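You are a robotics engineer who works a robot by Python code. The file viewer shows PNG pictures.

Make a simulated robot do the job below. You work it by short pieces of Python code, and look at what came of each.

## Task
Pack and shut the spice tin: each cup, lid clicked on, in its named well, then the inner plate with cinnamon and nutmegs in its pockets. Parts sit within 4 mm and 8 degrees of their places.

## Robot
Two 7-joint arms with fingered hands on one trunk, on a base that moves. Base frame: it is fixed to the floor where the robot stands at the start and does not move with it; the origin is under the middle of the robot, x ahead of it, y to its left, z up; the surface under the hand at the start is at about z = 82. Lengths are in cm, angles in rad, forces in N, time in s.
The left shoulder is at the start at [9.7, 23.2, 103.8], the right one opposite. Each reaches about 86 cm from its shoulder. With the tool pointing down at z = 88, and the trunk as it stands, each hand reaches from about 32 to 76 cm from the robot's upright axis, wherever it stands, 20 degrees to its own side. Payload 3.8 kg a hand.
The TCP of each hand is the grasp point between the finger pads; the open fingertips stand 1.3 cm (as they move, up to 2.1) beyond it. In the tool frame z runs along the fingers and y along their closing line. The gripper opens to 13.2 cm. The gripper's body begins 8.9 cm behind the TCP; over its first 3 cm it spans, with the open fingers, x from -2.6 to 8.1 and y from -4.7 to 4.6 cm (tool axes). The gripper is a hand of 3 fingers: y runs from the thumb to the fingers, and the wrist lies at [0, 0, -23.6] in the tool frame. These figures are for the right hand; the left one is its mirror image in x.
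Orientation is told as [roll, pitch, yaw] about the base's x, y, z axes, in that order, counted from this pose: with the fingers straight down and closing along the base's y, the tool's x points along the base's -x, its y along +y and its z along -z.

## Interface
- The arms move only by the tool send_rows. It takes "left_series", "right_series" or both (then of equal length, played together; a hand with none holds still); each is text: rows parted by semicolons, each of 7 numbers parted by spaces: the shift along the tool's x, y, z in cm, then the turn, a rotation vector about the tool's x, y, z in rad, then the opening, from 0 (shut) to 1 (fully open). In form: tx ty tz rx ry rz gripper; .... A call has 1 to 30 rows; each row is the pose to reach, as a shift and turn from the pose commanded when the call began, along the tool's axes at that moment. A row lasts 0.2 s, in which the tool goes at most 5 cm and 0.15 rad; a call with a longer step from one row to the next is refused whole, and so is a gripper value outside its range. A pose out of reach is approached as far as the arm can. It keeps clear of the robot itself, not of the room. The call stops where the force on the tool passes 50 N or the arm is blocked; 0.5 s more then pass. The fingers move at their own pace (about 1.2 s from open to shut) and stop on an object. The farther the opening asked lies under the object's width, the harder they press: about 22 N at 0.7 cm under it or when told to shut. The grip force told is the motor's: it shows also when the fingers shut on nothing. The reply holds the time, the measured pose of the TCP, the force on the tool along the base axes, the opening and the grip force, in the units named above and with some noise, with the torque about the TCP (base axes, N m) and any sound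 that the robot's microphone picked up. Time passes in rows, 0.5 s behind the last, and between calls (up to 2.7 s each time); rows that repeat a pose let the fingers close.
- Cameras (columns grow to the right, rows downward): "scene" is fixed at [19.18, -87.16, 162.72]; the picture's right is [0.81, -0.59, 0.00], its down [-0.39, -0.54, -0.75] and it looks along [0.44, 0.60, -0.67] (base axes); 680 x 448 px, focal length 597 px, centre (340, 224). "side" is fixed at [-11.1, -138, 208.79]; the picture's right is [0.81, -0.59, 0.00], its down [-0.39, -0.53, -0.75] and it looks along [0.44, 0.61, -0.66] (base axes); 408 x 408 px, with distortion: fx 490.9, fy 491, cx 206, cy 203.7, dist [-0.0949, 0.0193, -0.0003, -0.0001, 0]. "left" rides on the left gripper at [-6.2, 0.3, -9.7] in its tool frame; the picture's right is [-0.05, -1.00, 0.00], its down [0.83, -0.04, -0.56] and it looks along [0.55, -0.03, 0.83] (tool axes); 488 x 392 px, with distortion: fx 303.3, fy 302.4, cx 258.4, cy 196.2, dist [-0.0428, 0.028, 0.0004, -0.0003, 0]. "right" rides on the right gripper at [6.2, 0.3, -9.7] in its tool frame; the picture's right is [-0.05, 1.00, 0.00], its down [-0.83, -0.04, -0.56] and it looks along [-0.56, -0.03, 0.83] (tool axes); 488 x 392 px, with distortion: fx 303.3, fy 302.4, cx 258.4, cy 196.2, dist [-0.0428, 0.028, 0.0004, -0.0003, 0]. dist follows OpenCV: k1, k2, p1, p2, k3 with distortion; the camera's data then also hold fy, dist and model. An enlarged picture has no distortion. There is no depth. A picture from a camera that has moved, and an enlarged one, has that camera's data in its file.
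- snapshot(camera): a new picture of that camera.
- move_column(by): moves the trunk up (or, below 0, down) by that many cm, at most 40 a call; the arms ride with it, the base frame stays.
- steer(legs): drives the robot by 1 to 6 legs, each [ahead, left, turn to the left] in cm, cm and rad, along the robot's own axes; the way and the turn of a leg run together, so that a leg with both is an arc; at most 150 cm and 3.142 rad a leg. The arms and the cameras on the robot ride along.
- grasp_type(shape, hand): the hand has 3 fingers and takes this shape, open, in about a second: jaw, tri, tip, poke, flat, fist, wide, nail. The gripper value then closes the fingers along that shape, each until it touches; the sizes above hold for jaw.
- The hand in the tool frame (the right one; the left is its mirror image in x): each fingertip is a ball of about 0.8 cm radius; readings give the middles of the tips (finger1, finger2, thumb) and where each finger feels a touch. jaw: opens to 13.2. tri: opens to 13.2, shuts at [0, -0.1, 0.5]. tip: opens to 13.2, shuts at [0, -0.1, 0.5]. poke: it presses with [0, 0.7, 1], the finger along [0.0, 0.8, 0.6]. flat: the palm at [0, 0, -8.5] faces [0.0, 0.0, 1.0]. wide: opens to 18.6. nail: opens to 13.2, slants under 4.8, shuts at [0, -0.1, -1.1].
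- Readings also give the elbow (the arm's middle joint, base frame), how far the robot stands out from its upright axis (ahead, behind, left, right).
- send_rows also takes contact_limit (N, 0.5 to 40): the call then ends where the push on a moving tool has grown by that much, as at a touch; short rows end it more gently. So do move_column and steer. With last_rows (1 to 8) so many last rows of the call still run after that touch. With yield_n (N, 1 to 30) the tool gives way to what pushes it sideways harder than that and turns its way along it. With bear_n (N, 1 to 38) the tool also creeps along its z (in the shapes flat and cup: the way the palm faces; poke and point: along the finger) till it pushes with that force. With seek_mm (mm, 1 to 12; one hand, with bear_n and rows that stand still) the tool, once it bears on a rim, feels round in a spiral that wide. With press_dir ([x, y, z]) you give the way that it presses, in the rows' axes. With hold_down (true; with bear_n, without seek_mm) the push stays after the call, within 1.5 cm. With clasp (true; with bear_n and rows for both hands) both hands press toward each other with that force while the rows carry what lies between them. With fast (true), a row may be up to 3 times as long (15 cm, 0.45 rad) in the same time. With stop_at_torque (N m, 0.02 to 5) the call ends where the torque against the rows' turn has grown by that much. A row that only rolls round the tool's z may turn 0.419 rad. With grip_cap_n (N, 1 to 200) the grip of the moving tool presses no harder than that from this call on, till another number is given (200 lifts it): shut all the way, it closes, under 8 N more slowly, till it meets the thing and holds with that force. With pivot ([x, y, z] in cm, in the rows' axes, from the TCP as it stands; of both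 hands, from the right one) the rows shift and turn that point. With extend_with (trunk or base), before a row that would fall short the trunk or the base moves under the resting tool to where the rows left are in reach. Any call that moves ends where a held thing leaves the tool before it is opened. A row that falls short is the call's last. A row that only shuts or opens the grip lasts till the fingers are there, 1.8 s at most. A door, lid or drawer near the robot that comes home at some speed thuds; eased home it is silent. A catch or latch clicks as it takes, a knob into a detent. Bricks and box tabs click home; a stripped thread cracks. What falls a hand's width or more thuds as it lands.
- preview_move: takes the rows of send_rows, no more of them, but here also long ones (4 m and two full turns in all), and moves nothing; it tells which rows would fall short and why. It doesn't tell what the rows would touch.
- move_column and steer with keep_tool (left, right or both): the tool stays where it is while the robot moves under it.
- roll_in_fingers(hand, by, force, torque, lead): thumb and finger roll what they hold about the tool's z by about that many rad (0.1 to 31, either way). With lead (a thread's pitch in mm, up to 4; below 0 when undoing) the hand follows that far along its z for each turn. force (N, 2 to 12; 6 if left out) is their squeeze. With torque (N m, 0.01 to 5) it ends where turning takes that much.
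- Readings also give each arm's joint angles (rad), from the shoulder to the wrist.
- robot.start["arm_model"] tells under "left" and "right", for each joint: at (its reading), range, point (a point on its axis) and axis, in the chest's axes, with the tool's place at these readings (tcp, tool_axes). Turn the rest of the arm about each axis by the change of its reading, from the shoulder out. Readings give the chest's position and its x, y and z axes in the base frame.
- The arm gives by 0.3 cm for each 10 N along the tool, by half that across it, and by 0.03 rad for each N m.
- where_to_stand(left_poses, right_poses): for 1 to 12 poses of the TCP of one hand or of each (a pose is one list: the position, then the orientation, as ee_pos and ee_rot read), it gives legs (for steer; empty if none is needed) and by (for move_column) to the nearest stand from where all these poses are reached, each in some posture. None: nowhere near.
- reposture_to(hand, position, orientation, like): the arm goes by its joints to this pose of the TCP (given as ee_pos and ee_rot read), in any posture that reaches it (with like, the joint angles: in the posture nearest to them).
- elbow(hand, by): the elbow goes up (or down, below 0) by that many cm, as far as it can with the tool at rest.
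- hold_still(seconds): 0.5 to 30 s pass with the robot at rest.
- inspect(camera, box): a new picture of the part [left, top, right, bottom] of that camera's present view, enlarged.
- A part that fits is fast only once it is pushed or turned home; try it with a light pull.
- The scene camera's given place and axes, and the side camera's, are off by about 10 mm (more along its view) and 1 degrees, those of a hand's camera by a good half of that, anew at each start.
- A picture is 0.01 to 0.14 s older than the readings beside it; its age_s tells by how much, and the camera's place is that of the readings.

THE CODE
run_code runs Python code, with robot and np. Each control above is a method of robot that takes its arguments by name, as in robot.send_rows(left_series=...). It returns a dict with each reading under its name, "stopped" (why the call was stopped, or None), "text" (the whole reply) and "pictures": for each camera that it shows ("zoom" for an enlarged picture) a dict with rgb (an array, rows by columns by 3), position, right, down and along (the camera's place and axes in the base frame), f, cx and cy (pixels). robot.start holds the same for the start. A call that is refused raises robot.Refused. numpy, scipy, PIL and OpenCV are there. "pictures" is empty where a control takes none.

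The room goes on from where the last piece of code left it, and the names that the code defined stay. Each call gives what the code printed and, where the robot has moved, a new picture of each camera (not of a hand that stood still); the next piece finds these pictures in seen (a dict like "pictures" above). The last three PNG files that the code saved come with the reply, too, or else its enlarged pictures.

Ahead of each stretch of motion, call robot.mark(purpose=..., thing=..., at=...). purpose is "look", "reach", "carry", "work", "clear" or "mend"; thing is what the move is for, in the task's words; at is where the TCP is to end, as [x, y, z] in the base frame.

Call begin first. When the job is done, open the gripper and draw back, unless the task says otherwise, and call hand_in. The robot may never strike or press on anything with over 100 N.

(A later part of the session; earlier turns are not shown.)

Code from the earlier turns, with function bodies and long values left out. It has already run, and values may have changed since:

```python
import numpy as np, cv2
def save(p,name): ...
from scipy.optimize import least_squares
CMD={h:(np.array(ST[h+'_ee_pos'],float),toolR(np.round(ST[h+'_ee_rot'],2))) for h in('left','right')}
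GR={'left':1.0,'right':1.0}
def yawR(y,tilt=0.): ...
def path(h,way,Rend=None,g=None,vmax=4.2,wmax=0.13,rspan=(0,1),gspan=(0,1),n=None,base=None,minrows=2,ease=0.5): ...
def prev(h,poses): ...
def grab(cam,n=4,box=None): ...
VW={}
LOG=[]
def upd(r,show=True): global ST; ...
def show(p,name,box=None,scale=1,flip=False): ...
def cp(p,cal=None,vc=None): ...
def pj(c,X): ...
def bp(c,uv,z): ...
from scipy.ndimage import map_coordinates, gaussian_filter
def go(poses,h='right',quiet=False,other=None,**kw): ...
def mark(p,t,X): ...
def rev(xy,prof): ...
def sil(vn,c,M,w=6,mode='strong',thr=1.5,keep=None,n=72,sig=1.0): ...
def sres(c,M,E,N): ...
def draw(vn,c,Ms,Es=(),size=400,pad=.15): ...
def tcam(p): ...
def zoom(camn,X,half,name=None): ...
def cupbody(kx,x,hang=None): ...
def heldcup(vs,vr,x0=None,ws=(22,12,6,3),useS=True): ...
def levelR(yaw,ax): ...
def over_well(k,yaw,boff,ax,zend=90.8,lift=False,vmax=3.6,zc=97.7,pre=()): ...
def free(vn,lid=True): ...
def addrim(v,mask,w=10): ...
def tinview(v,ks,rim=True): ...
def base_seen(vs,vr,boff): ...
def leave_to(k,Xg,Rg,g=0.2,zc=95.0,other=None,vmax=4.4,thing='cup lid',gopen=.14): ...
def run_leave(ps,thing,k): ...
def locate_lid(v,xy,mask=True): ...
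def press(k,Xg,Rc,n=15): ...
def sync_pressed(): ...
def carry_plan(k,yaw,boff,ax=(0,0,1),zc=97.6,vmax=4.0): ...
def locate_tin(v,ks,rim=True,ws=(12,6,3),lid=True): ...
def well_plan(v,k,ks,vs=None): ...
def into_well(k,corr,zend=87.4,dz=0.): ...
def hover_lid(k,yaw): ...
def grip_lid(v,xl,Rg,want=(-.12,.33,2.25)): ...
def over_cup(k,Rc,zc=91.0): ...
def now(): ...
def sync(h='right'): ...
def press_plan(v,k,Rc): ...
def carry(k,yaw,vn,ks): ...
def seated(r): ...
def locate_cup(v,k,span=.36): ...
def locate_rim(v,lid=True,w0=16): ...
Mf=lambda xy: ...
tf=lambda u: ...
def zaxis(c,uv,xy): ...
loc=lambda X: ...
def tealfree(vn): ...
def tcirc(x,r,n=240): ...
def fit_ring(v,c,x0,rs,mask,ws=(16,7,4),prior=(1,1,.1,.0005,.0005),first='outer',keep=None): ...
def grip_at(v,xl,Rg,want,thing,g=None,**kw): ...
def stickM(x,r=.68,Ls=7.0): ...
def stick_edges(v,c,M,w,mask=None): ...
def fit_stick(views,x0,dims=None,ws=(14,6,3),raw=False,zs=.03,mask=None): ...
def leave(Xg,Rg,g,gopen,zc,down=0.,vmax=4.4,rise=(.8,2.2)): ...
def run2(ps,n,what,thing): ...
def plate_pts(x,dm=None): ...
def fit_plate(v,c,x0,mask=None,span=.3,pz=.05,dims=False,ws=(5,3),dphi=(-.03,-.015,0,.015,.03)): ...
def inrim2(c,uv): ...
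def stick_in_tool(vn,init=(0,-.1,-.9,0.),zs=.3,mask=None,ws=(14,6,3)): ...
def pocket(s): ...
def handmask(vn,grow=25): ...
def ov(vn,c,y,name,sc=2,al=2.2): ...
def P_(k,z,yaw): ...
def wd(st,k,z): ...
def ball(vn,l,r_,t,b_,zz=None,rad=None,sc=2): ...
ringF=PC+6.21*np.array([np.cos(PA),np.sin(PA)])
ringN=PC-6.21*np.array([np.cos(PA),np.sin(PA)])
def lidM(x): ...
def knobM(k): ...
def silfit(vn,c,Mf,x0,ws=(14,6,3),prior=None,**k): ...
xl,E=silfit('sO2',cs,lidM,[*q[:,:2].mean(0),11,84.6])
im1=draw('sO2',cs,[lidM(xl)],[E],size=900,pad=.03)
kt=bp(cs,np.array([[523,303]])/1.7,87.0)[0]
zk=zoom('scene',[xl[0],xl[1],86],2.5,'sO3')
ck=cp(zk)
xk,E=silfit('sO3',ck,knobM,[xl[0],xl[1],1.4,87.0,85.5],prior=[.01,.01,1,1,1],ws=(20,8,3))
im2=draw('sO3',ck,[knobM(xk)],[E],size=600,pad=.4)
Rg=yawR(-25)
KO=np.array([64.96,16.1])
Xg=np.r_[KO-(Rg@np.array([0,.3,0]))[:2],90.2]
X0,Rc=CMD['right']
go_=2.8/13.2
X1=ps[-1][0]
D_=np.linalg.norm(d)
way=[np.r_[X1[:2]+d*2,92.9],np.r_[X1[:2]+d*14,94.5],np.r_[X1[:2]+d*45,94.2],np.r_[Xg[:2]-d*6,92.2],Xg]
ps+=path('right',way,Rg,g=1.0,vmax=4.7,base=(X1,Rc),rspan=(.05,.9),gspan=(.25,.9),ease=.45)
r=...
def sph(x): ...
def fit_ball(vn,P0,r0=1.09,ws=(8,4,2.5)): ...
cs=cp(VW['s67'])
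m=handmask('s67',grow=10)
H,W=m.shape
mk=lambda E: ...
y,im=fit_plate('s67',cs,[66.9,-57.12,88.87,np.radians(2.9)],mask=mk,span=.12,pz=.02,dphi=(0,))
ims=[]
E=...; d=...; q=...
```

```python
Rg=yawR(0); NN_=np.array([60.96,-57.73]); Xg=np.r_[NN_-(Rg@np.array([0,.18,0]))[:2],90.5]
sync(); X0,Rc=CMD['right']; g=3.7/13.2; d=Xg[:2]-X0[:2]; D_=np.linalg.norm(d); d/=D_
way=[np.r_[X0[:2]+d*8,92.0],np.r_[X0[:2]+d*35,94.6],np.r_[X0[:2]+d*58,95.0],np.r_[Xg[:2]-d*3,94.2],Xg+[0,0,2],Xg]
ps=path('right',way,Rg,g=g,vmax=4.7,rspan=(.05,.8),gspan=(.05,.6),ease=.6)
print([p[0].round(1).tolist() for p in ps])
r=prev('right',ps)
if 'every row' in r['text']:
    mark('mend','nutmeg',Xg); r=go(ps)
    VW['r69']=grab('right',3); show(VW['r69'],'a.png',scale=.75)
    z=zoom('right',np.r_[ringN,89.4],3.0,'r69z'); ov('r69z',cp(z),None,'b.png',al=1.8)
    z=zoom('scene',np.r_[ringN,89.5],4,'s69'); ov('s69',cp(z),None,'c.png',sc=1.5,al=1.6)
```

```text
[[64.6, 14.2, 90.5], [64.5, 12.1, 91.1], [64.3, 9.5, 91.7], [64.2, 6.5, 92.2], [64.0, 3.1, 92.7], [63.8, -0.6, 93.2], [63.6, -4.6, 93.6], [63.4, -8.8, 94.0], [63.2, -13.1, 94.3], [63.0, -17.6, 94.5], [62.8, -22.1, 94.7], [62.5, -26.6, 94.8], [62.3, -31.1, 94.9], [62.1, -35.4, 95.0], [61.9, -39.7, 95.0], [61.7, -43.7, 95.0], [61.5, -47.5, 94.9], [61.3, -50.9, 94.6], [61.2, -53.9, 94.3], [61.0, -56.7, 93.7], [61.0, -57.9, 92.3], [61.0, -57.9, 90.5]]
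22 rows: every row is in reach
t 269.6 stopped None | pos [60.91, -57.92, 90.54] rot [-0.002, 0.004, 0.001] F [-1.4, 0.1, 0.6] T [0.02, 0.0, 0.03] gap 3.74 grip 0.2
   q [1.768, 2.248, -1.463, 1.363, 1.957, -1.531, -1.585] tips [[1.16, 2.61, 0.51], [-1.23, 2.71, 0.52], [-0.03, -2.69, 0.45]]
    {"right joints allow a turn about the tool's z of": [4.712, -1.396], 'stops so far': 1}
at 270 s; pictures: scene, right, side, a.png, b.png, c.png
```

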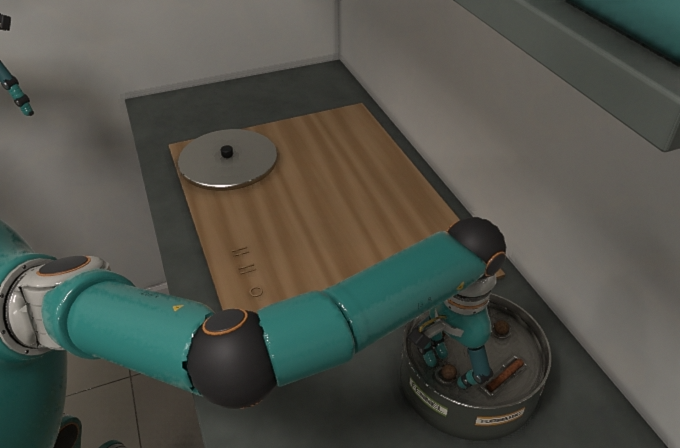

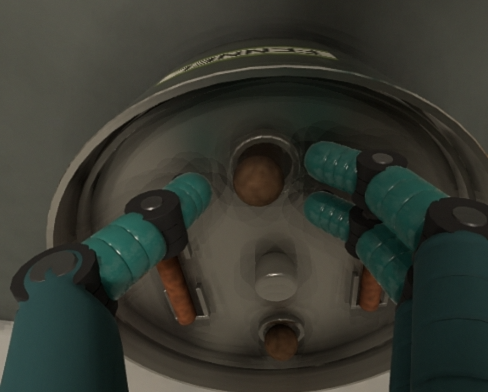

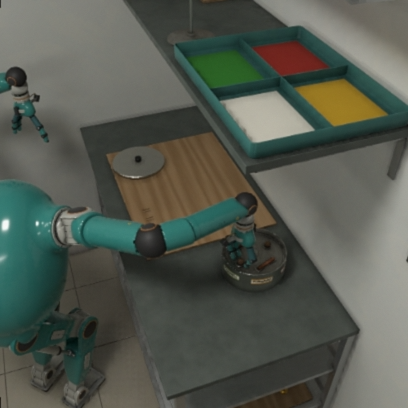

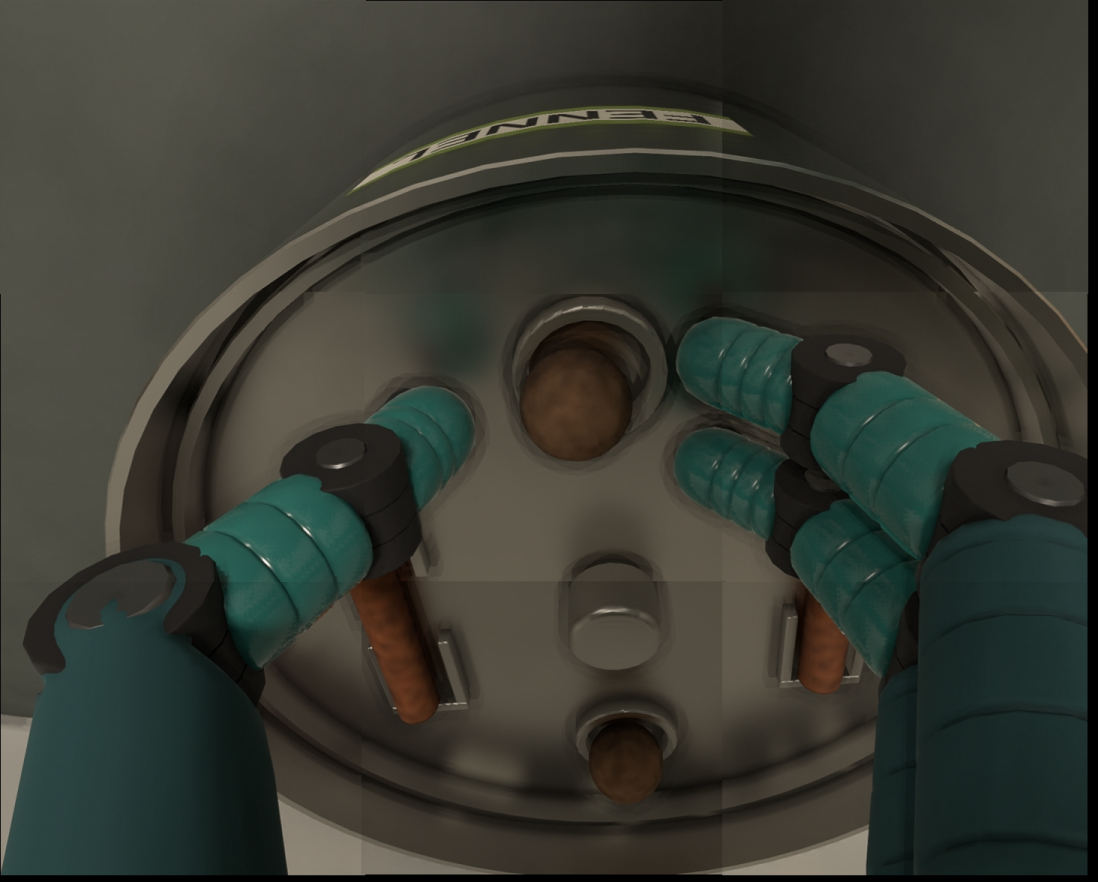

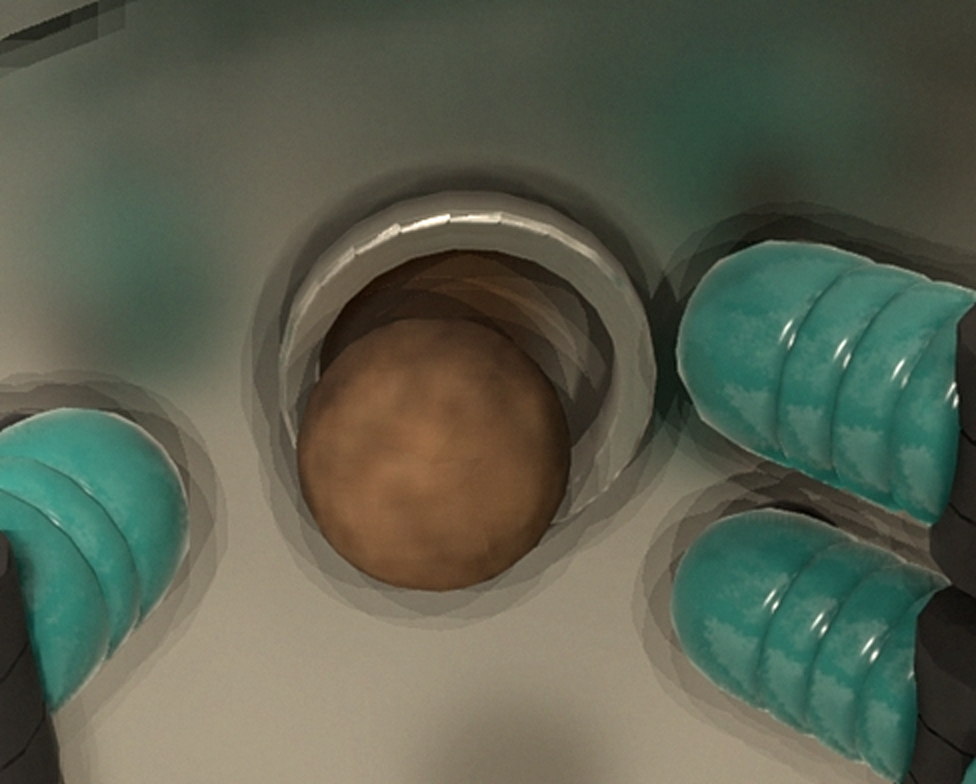

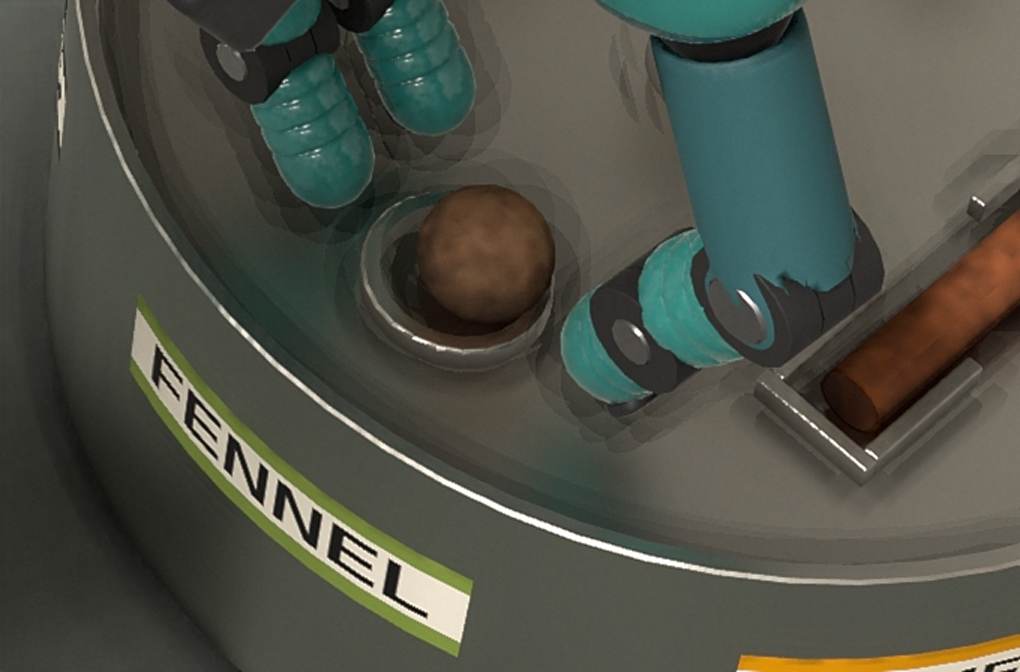

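```python
def ringfit(vn,x0,balls):
    c=cp(VW[vn]); m=handmask(vn,grow=14); H,W=m.shape
    for uv,rr in balls: cv2.circle(m,(int(uv[0]),int(uv[1])),int(rr),1,-1)
    cv2.fillPoly(m,[np.int32(np.array([[0,560],[270,415],[420,415],[420,560],[330,620],[240,720],[300,882],[0,882]])/.75),np.int32(np.array([[760,320],[910,330],[1098,430],[1098,882],[860,882],[870,690],[740,570]])/.75)],1)
    mk=lambda E:m[np.clip(E[:,1].astype(int),0,H-1),np.clip(E[:,0].astype(int),0,W-1)]==0
    return fit_plate(vn,c,x0,mask=mk,span=.3,pz=.15,dphi=(-.01,0,.01))
Xv,Rv=tcam(VW['r69'])
y,im=ringfit('r69',[66.87,-57.12,88.95,np.radians(2.95)],[((576/.75,403/.75),85),((626/.75,762/.75),62)]); save(im,'a.png')
rg=y[:2]-6.21*np.array([np.cos(y[3]),np.sin(y[3])])
P,_=ball('r69z',298,571,317,591,rad=1.08); print('nut',P,Rv.T@(P-Xv),'ring',rg,y[2],'diff',rg-P[:2],'tcp',Xv, 'ring top in tool',Rv.T@(np.r_[rg,y[2]]-Xv))
P2,r2=ball('r69z',298,571,317,591,zz=y[2]+.65); print(P2,r2,rg-P2[:2],Rv.T@(P2-Xv))
```

```text
plate [ 66.78 -57.21  89.04] deg 2.91 n 89 / 96 med 0.32 
nut [ 60.78 -57.8   89.68] [0.05 0.1  1.02] ring [ 60.57 -57.53] 89.03911244937034 diff [-0.2   0.27] tcp [ 60.83 -57.89  90.7 ] ring top in tool [0.25 0.37 1.66]
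[ 60.77 -57.8   89.69] 1.0795709966187148 [-0.2   0.27] [0.05 0.1  1.01]
at 270 s; pictures: a.png
```

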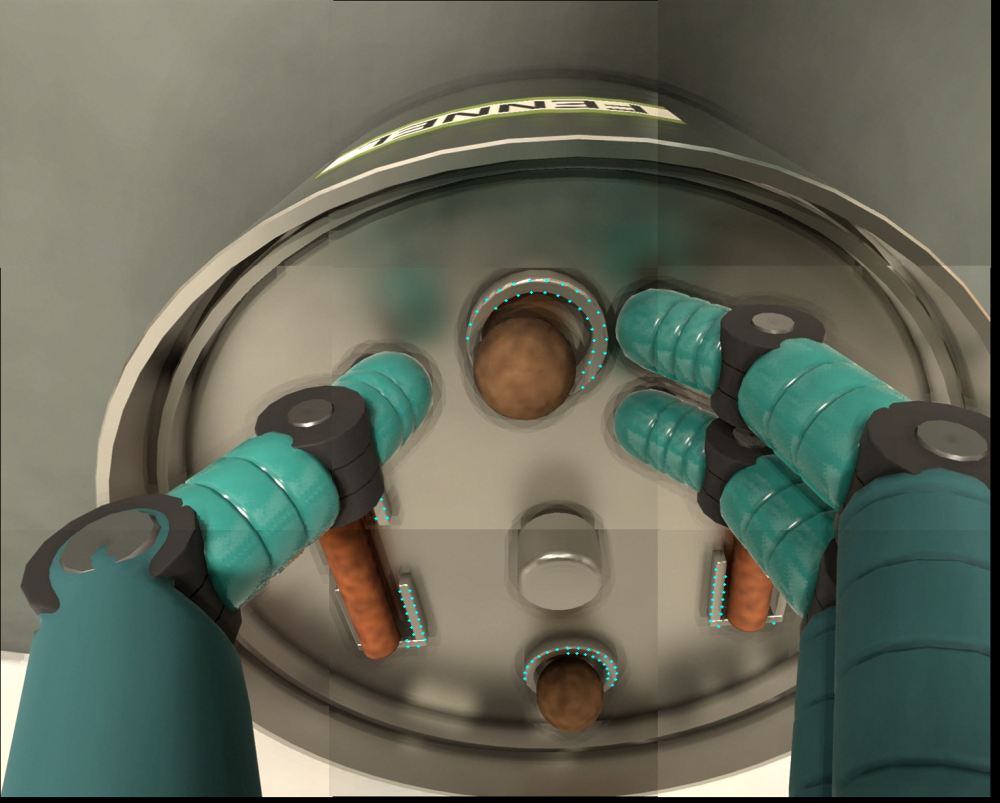

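```python
X0,Rc=CMD['right']; X1=X0+[0,0,-.17]
mark('mend','nutmeg',X1); r=go([(X1,Rc,GR['right']),(X1,Rc,0.0),(X1,Rc,0.0)],grip_cap_n=2); print(r.get('right_touch'))
if not r['stopped']:
    dd=np.array([-.2,.2,0]); mark('mend','nutmeg',X1+dd); r=go([(X1+dd*f_,Rc,0.0) for f_ in (.3,.7,1)]); print(r.get('right_touch'))
VW['r70']=grab('right',3); show(VW['r70'],'a.png',scale=.75)
z=zoom('right',np.r_[ringN,89.4],3.0,'r70z'); ov('r70z',cp(z),None,'b.png',al=1.8)
z=zoom('scene',np.r_[ringN,89.5],4,'s70'); ov('s70',cp(z),None,'c.png',sc=1.5,al=1.6)
```

```text
t 271.4 stopped None | pos [60.91, -57.94, 90.55] rot [-0.004, 0.004, 0.001] F [-0.4, 1.6, 0.0] T [-0.01, -0.03, -0.01] gap 1.17 grip 1.8
   q [1.768, 2.248, -1.464, 1.365, 1.957, -1.527, -1.583] tips [[1.15, 1.4, 0.54], [-1.2, 1.5, 0.59], [0.06, -1.5, 0.39]]
    {'left_mean force': [-0.05, -0.06, 0.15], 'right_mean force': [-0.42, 0.32, 0.86], 'right_touch': [[0.59, 0.87, 0.8], [-0.91, 0.95, 0.71], [-0.17, -0.81, 0.65]], "right joints allow a turn about the tool's z of": [4.712, -1.396], 'stops so far': 1}
[[0.59, 0.87, 0.8], [-0.91, 0.95, 0.71], [-0.17, -0.81, 0.65]]
t 272.3 stopped None | pos [60.76, -57.67, 90.51] rot [-0.004, 0.004, -0.001] F [-0.6, -0.6, 0.2] T [0.0, 0.02, 0.02] gap 1.19 grip 1.9
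   q [1.766, 2.251, -1.463, 1.377, 1.957, -1.525, -1.576] tips [[1.15, 1.4, 0.54], [-1.25, 1.49, 0.53], [0.06, -1.5, 0.39]]
    {'right_touch': [[0.64, 1.07, 0.72], [-0.91, 0.93, 0.74], [-0.12, -0.83, 0.6]], "right joints allow a turn about the tool's z of": [4.712, -1.396], 'stops so far': 1}
[[0.64, 1.07, 0.72], [-0.91, 0.93, 0.74], [-0.12, -0.83, 0.6]]
at 272 s; pictures: scene, right, side, a.png, b.png, c.png
```

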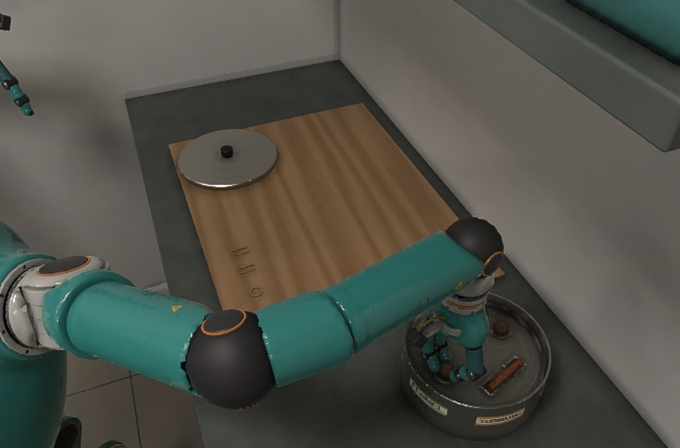

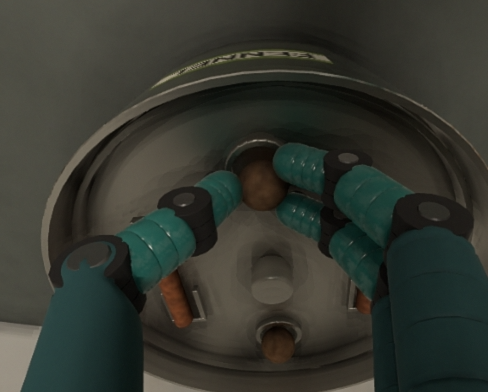

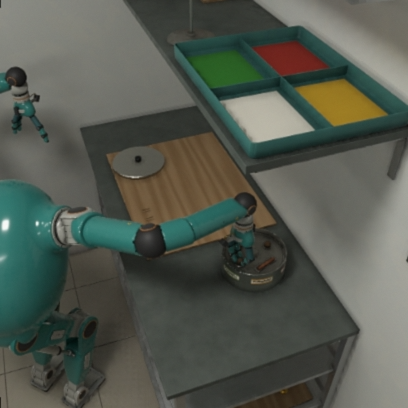

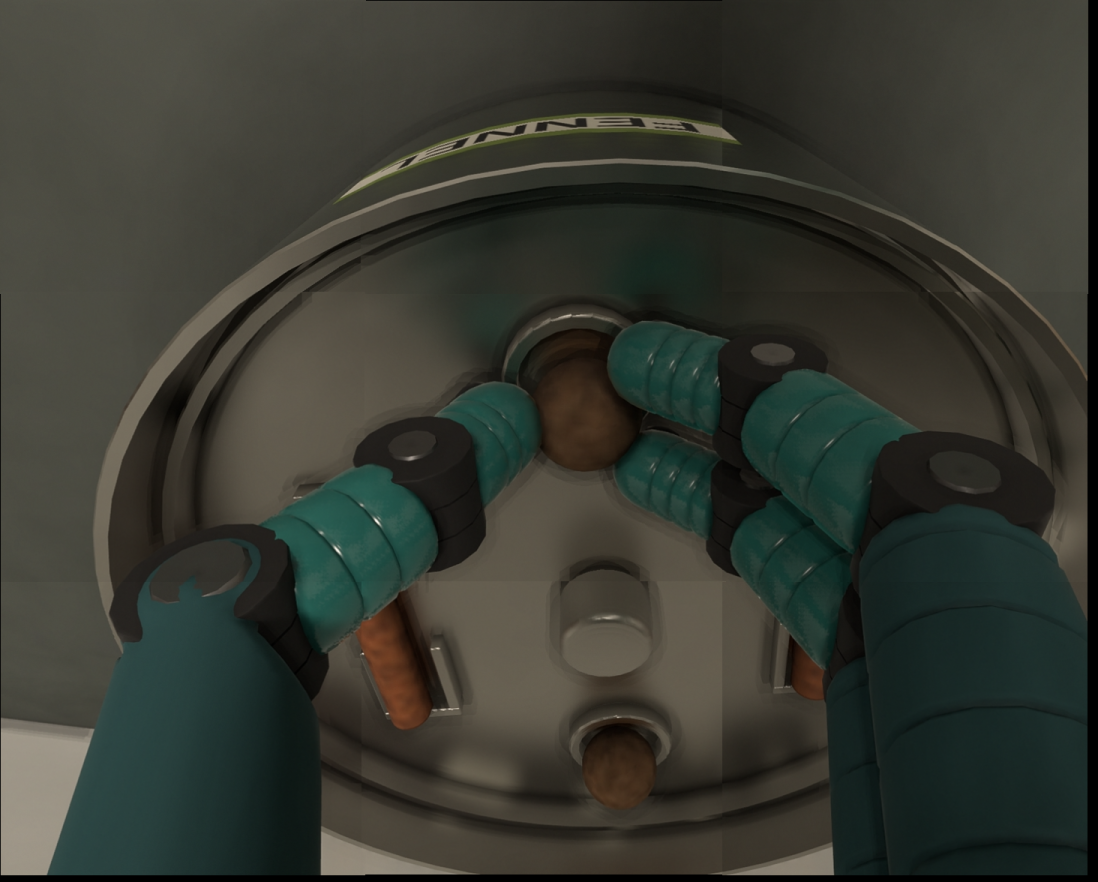

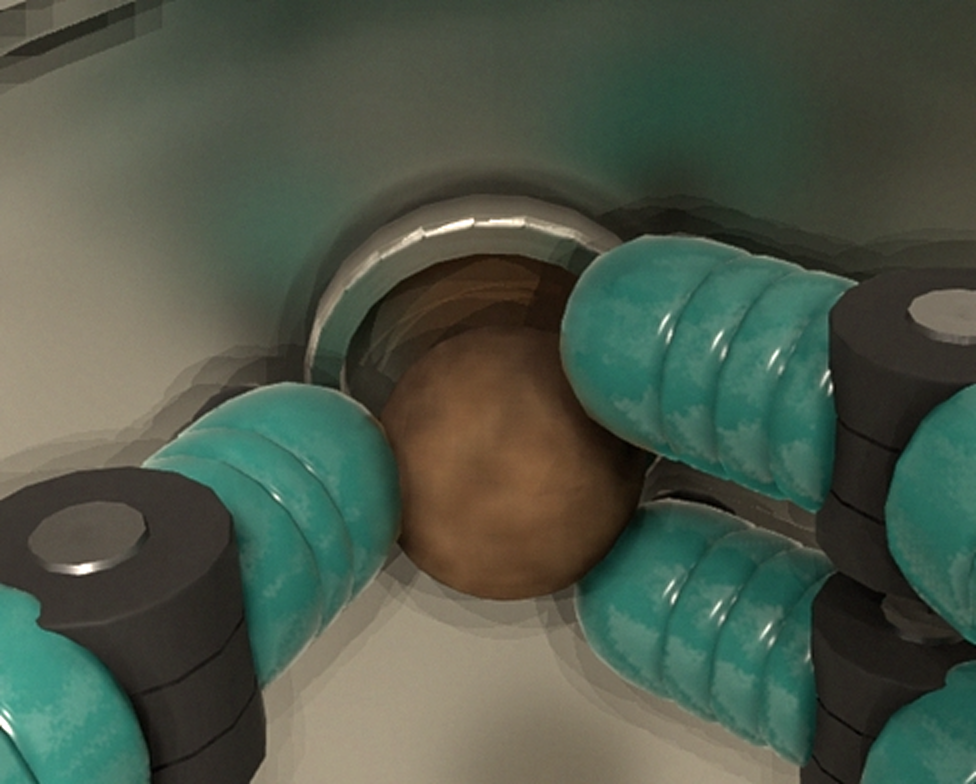

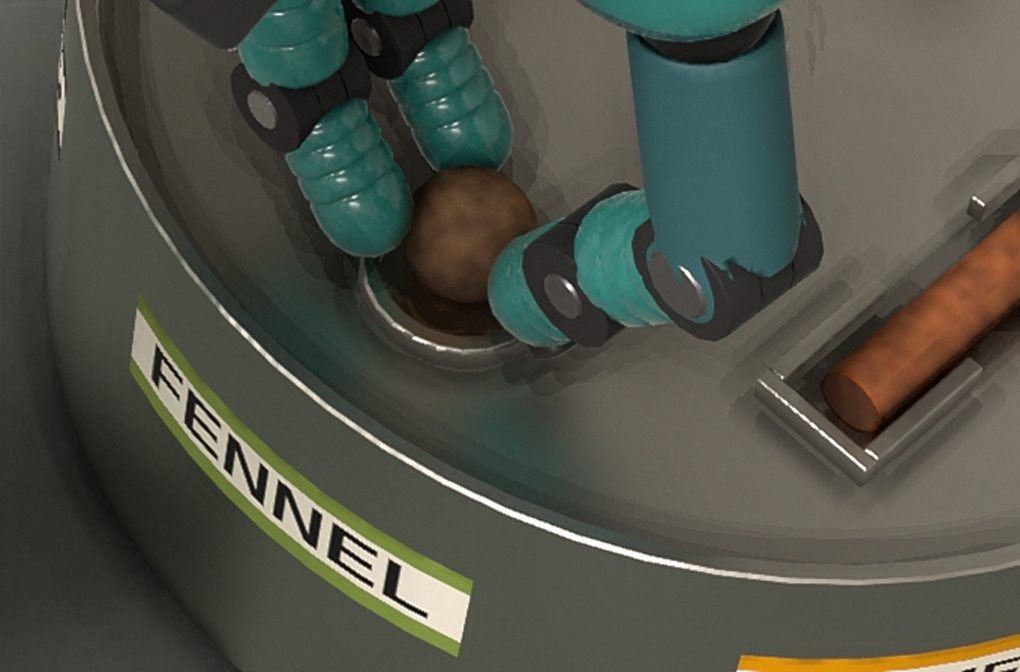

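```python
Xv,Rv=tcam(VW['r70'])
y,im=ringfit('r70',[66.82,-57.15,89.0,np.radians(2.93)],[((586/.75,413/.75),85),((620/.75,767/.75),62),((415/.75,455/.75),95),((775/.75,380/.75),95)]); save(im,'a.png')
rg=y[:2]-6.21*np.array([np.cos(y[3]),np.sin(y[3])])
P2,r2=ball('r70z',374,647,325,600,zz=y[2]+.65); print(P2,r2,'to go',rg-P2[:2],Rv.T@(P2-Xv))
Ps,rs_=ball('s70',403,539,166,304,zz=89.53,sc=1.5); print('scene',Ps,rs_,'to go',np.array([66.88,-57.11])-6.21*np.array([np.cos(.0516),np.sin(.0516)])-Ps[:2])
```

```text
plate [ 66.85 -57.03  89.04] deg 2.94 n 90 / 93 med 0.29 
[ 60.88 -57.22  89.69] 1.082667688545733 to go [-0.24 -0.13] [-0.11  0.28  0.9 ]
scene [ 61.02 -57.34  89.53] 1.0780611669608287 to go [-0.34 -0.09]
at 272 s; pictures: a.png
```

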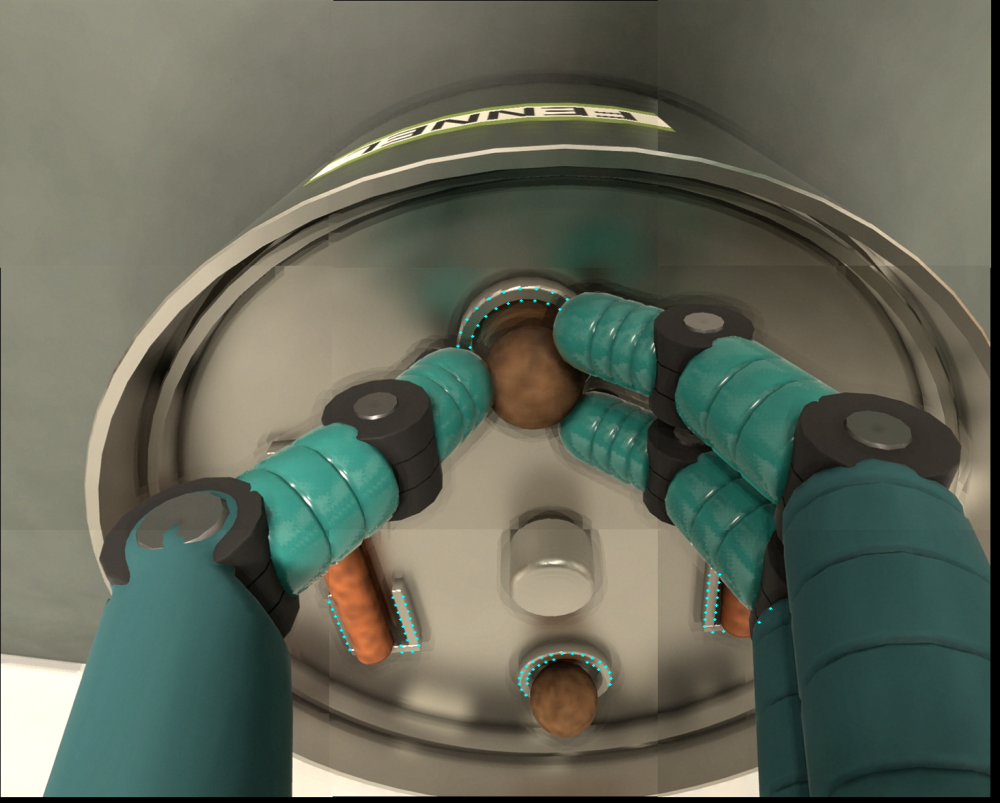

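```python
X0,Rc=CMD['right']; dd=np.array([-.29,-.09,0]); mark('mend','nutmeg',X0+dd); r=go([(X0+dd*f_,Rc,0.0) for f_ in (.3,.7,1)]); print(r.get('right_touch'))
z=zoom('right',np.r_[ringN,89.4],3.0,'r71z'); ov('r71z',cp(z),None,'b.png',al=1.8)
z=zoom('scene',np.r_[ringN,89.5],4,'s71'); ov('s71',cp(z),None,'c.png',sc=1.5,al=1.6)
RN=np.array([66.88,-57.11])-6.21*np.array([np.cos(.0516),np.sin(.0516)])
def nutoff(vn,P0,rg=RN):
    o,d,al,E=fit_ball(vn,P0); P=o+d*(89.53-o[2])/d[2]; print(vn,P,'r',(np.linalg.norm(P-o)*np.sin(al)).round(3),'off',P[:2]-rg,np.linalg.norm(P[:2]-rg).round(2)); return P
P=nutoff('s71',np.r_[RN+[.06,0],89.53])
```

```text
t 273.2 stopped None | pos [60.56, -57.81, 90.45] rot [-0.004, 0.004, -0.001] F [-0.1, 0.2, -0.4] T [-0.02, 0.03, 0.0] gap 1.18 grip 2.4
   q [1.766, 2.26, -1.466, 1.384, 1.958, -1.524, -1.578] tips [[1.15, 1.4, 0.54], [-1.25, 1.49, 0.53], [0.06, -1.5, 0.39]]
    {'right_touch': [[0.53, 1.03, 0.67], [-0.84, 0.88, 0.7], [-0.27, -0.72, 0.59]], "right joints allow a turn about the tool's z of": [4.712, -1.396], 'stops so far': 1}
[[0.53, 1.03, 0.67], [-0.84, 0.88, 0.7], [-0.27, -0.72, 0.59]]
s71 [ 60.81 -57.38  89.53] r 1.068 off [0.13 0.05] 0.14
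at 273 s; pictures: scene, side, b.png, c.png
```

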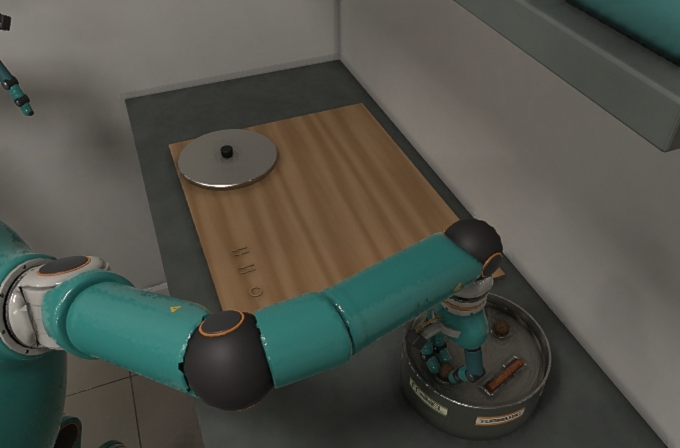

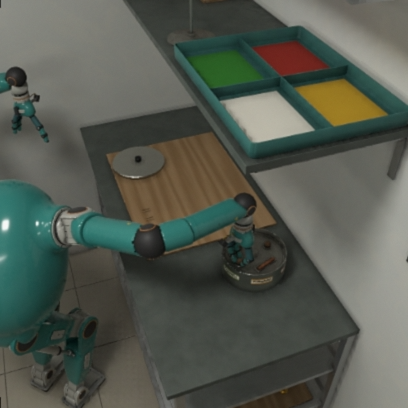

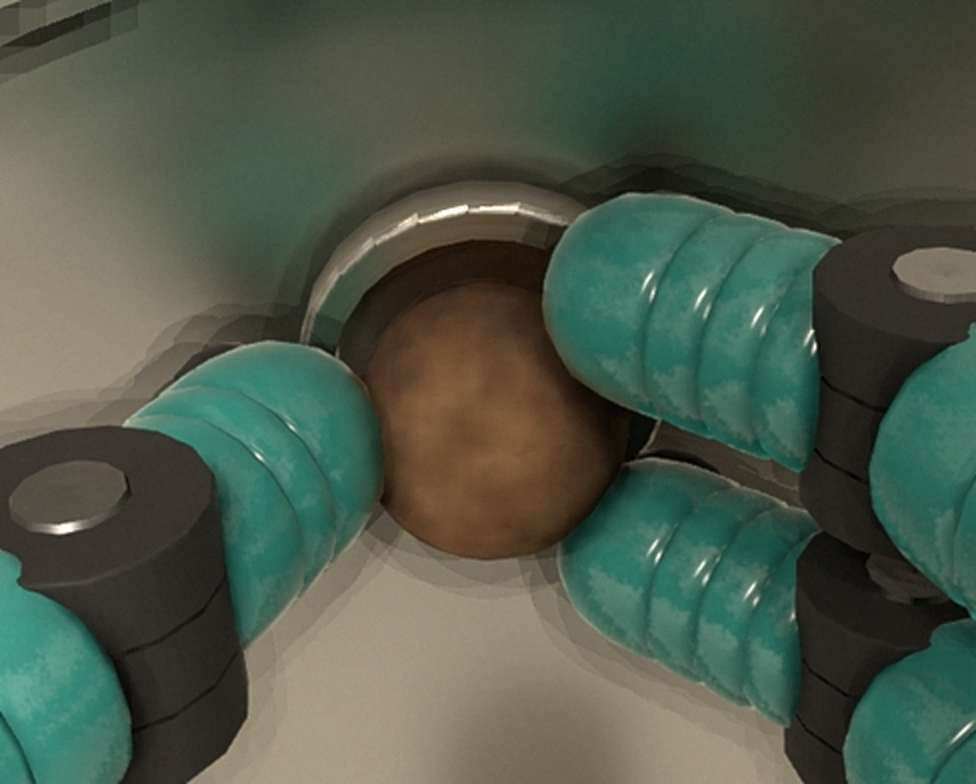

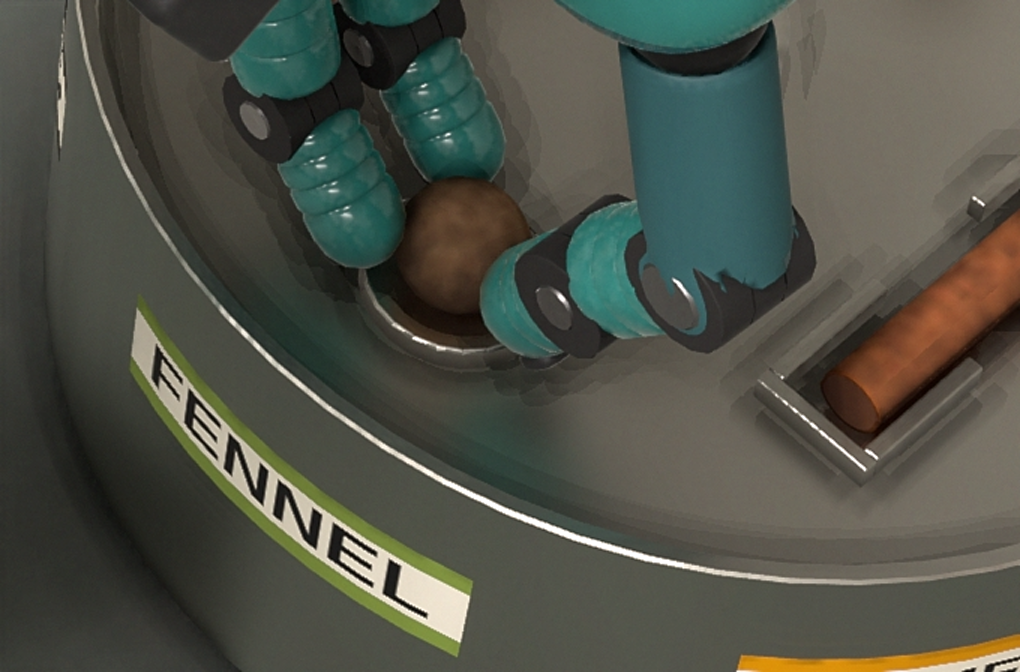

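```python
X0,Rc=CMD['right']; g=2.5/13.2
mark('clear','nutmeg',X0); r=go([(X0,Rc,g)]*2); print(r.get('right_touch'))
z=zoom('right',np.r_[ringN,89.4],3.0,'r72z'); ov('r72z',cp(z),None,'b.png',al=1.8)
z=zoom('scene',np.r_[ringN,89.5],4,'s72'); ov('s72',cp(z),None,'c.png',sc=1.5,al=1.6)
P=nutoff('s72',np.r_[RN+[.06,0],89.53])
```

```text
t 274.5 stopped None | pos [60.56, -57.8, 90.44] rot [-0.004, 0.004, 0.001] F [0.8, 0.8, 0.1] T [0.0, 0.0, 0.0] gap 2.38 grip 0.1
   q [1.766, 2.26, -1.466, 1.384, 1.958, -1.524, -1.578] tips [[1.16, 2.07, 0.56], [-1.21, 2.11, 0.65], [0.07, -2.2, 0.42]]
    {'left_mean force': [-0.07, 0.09, -0.13], 'right_mean force': [-0.19, 0.08, -0.04], "right joints allow a turn about the tool's z of": [4.712, -1.396], 'stops so far': 1}
None
s72 [ 60.91 -57.27  89.53] r 1.073 off [0.23 0.16] 0.28
at 275 s; pictures: scene, right, side, b.png, c.png
```

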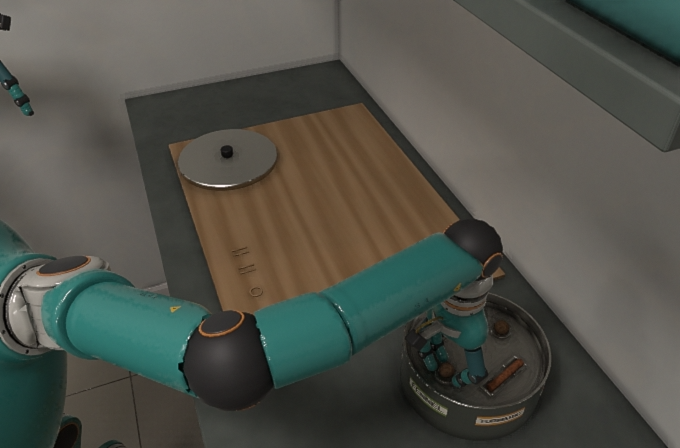

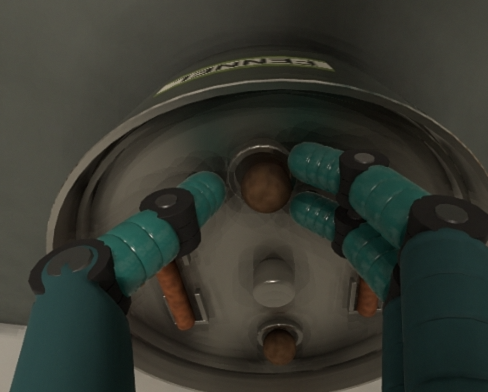

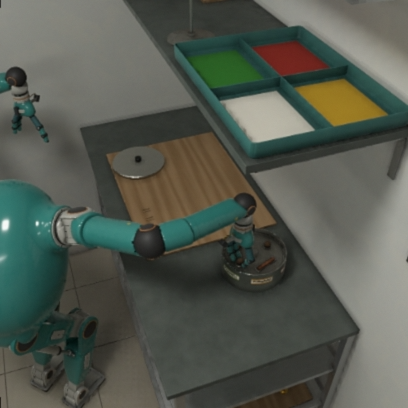

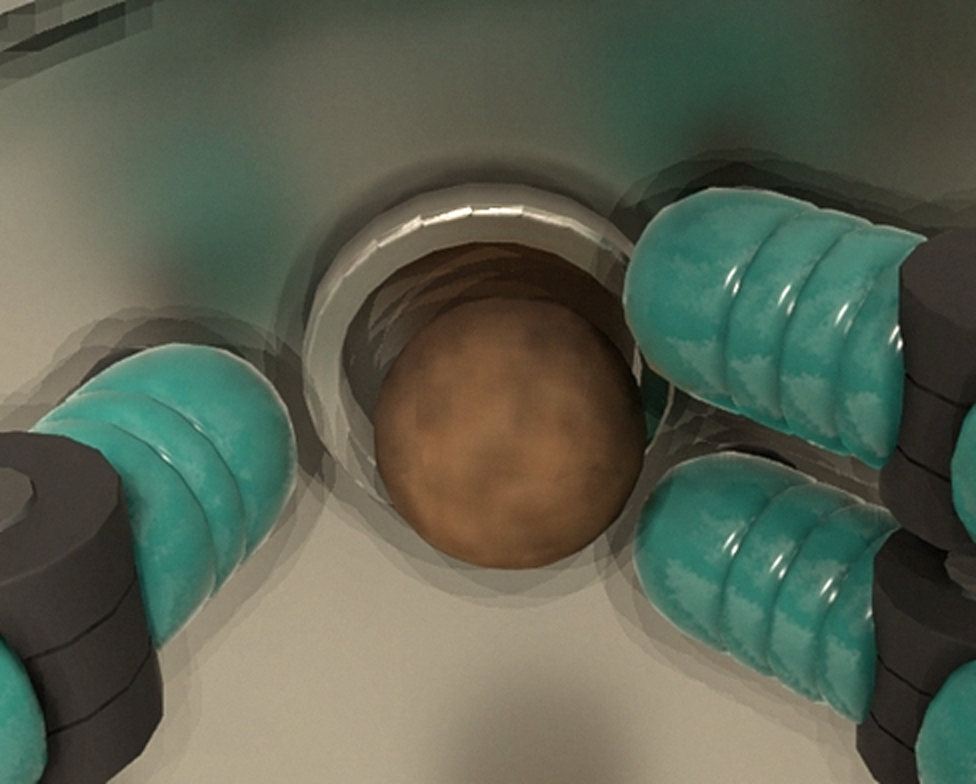

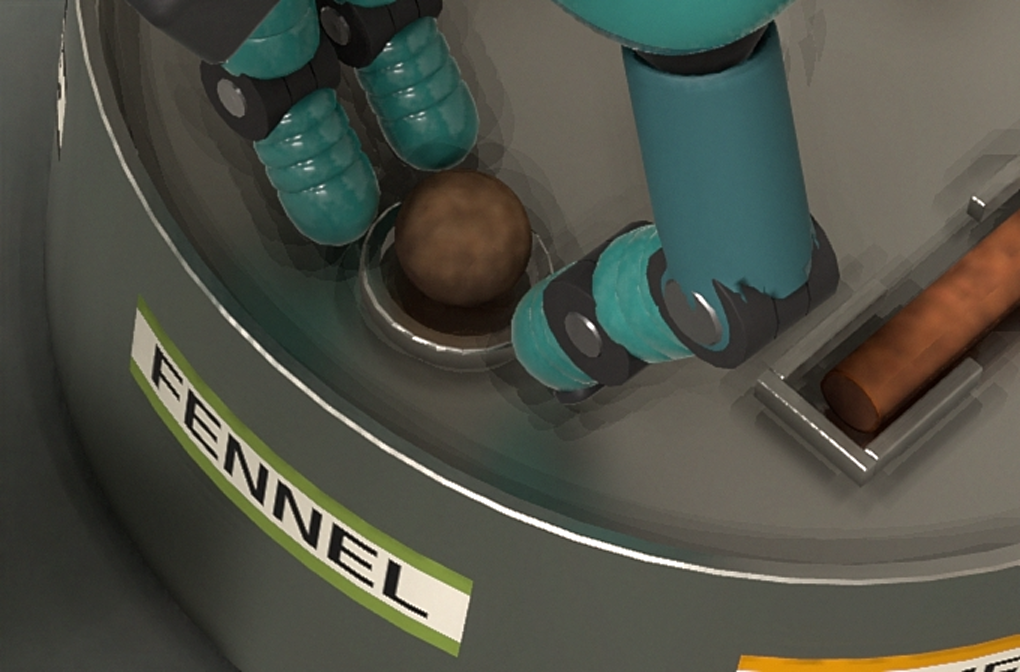

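```python
z=zoom('scene',np.r_[ringN,89.5],2,'s73'); P=nutoff('s73',P)
VW['r73']=grab('right',3); Xv,Rv=tcam(VW['r73'])
y,im=ringfit('r73',[66.82,-57.15,89.0,np.radians(2.93)],[((597/.75,408/.75),85),((627/.75,778/.75),62),((365/.75,455/.75),95),((820/.75,375/.75),95)]); save(im,'a.png')
rg=y[:2]-6.21*np.array([np.cos(y[3]),np.sin(y[3])])
o,d,al,E=fit_ball('r73',np.r_[rg+[.2,.16],y[2]+.65],ws=(12,6,3)); Pq=o+d*(y[2]+.65-o[2])/d[2]; print(Pq,np.linalg.norm(Pq-o)*np.sin(al),'off',Pq[:2]-rg,np.linalg.norm(Pq[:2]-rg))
print(robot.snapshot(camera='side').get('time'))
```

```text
s73 [ 60.9  -57.27  89.53] r 1.075 off [0.22 0.16] 0.28
plate [ 66.79 -57.03  88.92] deg 2.93 n 105 / 106 med 0.35 
[ 60.71 -57.22  89.57] 1.069607456077071 off [0.12 0.13] 0.17776402238687905
None
at 275 s; pictures: a.png
```

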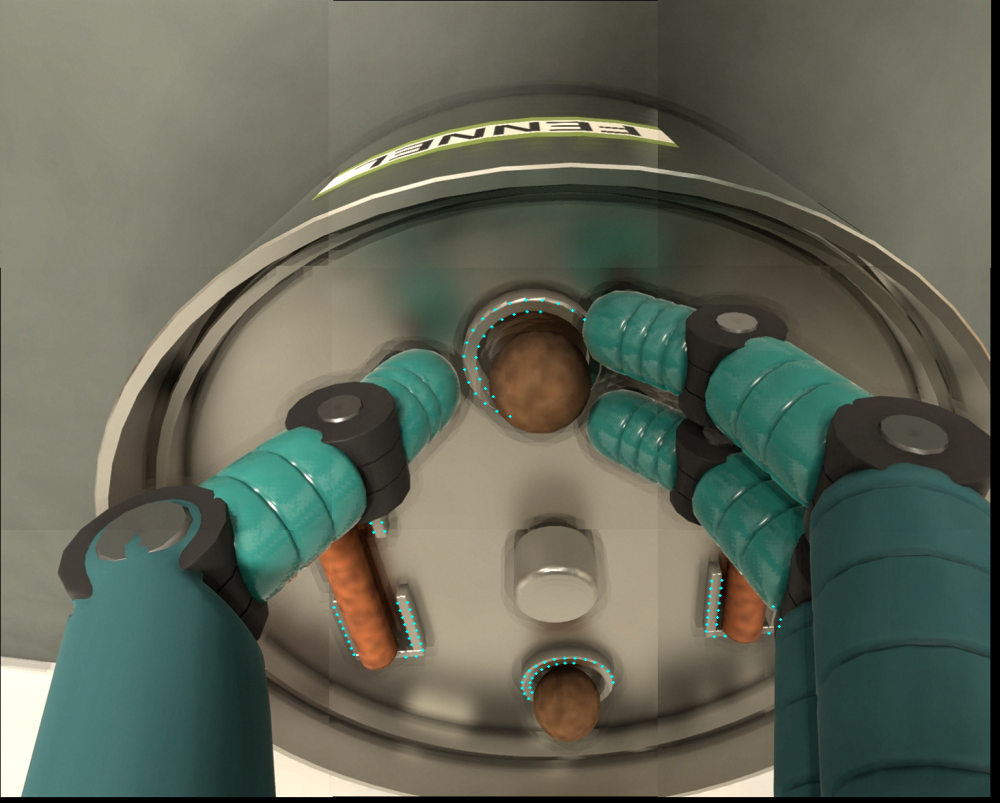

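```python
c=cp(VW['r67']); m=handmask('r67',grow=30); H,W=m.shape
mk=lambda E:m[np.clip(E[:,1].astype(int),0,H-1),np.clip(E[:,0].astype(int),0,W-1)]==0
best=[]
for rr in (11.0,11.1):
    xr,im=fit_ring('r67',c,[64.96,16.1,84.4,0,0],[rr],mk,ws=(20,8,4),prior=(1,1,1,.05,.05),first='strong')
save(im,'a.png')
xk,E=silfit('r67',c,lambda k:rev(k[:2],[(k[2],k[3]-.15),(k[2]-.15,k[3])]),[64.9,16.05,1.36,86.5],prior=[1,1,.01,1],ws=(12,6,3),keep=lambda M,p:p[1]>335/.75)
print(tcam(VW['r67'])[0],[l['right_ee_pos'] for l in LOG if 263<l['time']<266])
save(draw('r67',c,[knobM([xk[0],xk[1],xk[2],xk[3],84.85])],[E],size=500,pad=.4),'b.png')
```

```text
ring [64.98 16.17 84.34] tilt deg [0.03 0.03] med 0.17 [142]
ring [65.05 16.15 84.2 ] tilt deg [0.06 0.08] med 0.18 [141]
[64.94 16.2   1.36 86.42] med 0.19 41
[64.67 15.86 89.97] [[64.6, 15.72, 90.05], [64.62, 15.7, 90.04]]
at 275 s; pictures: a.png, b.png
```

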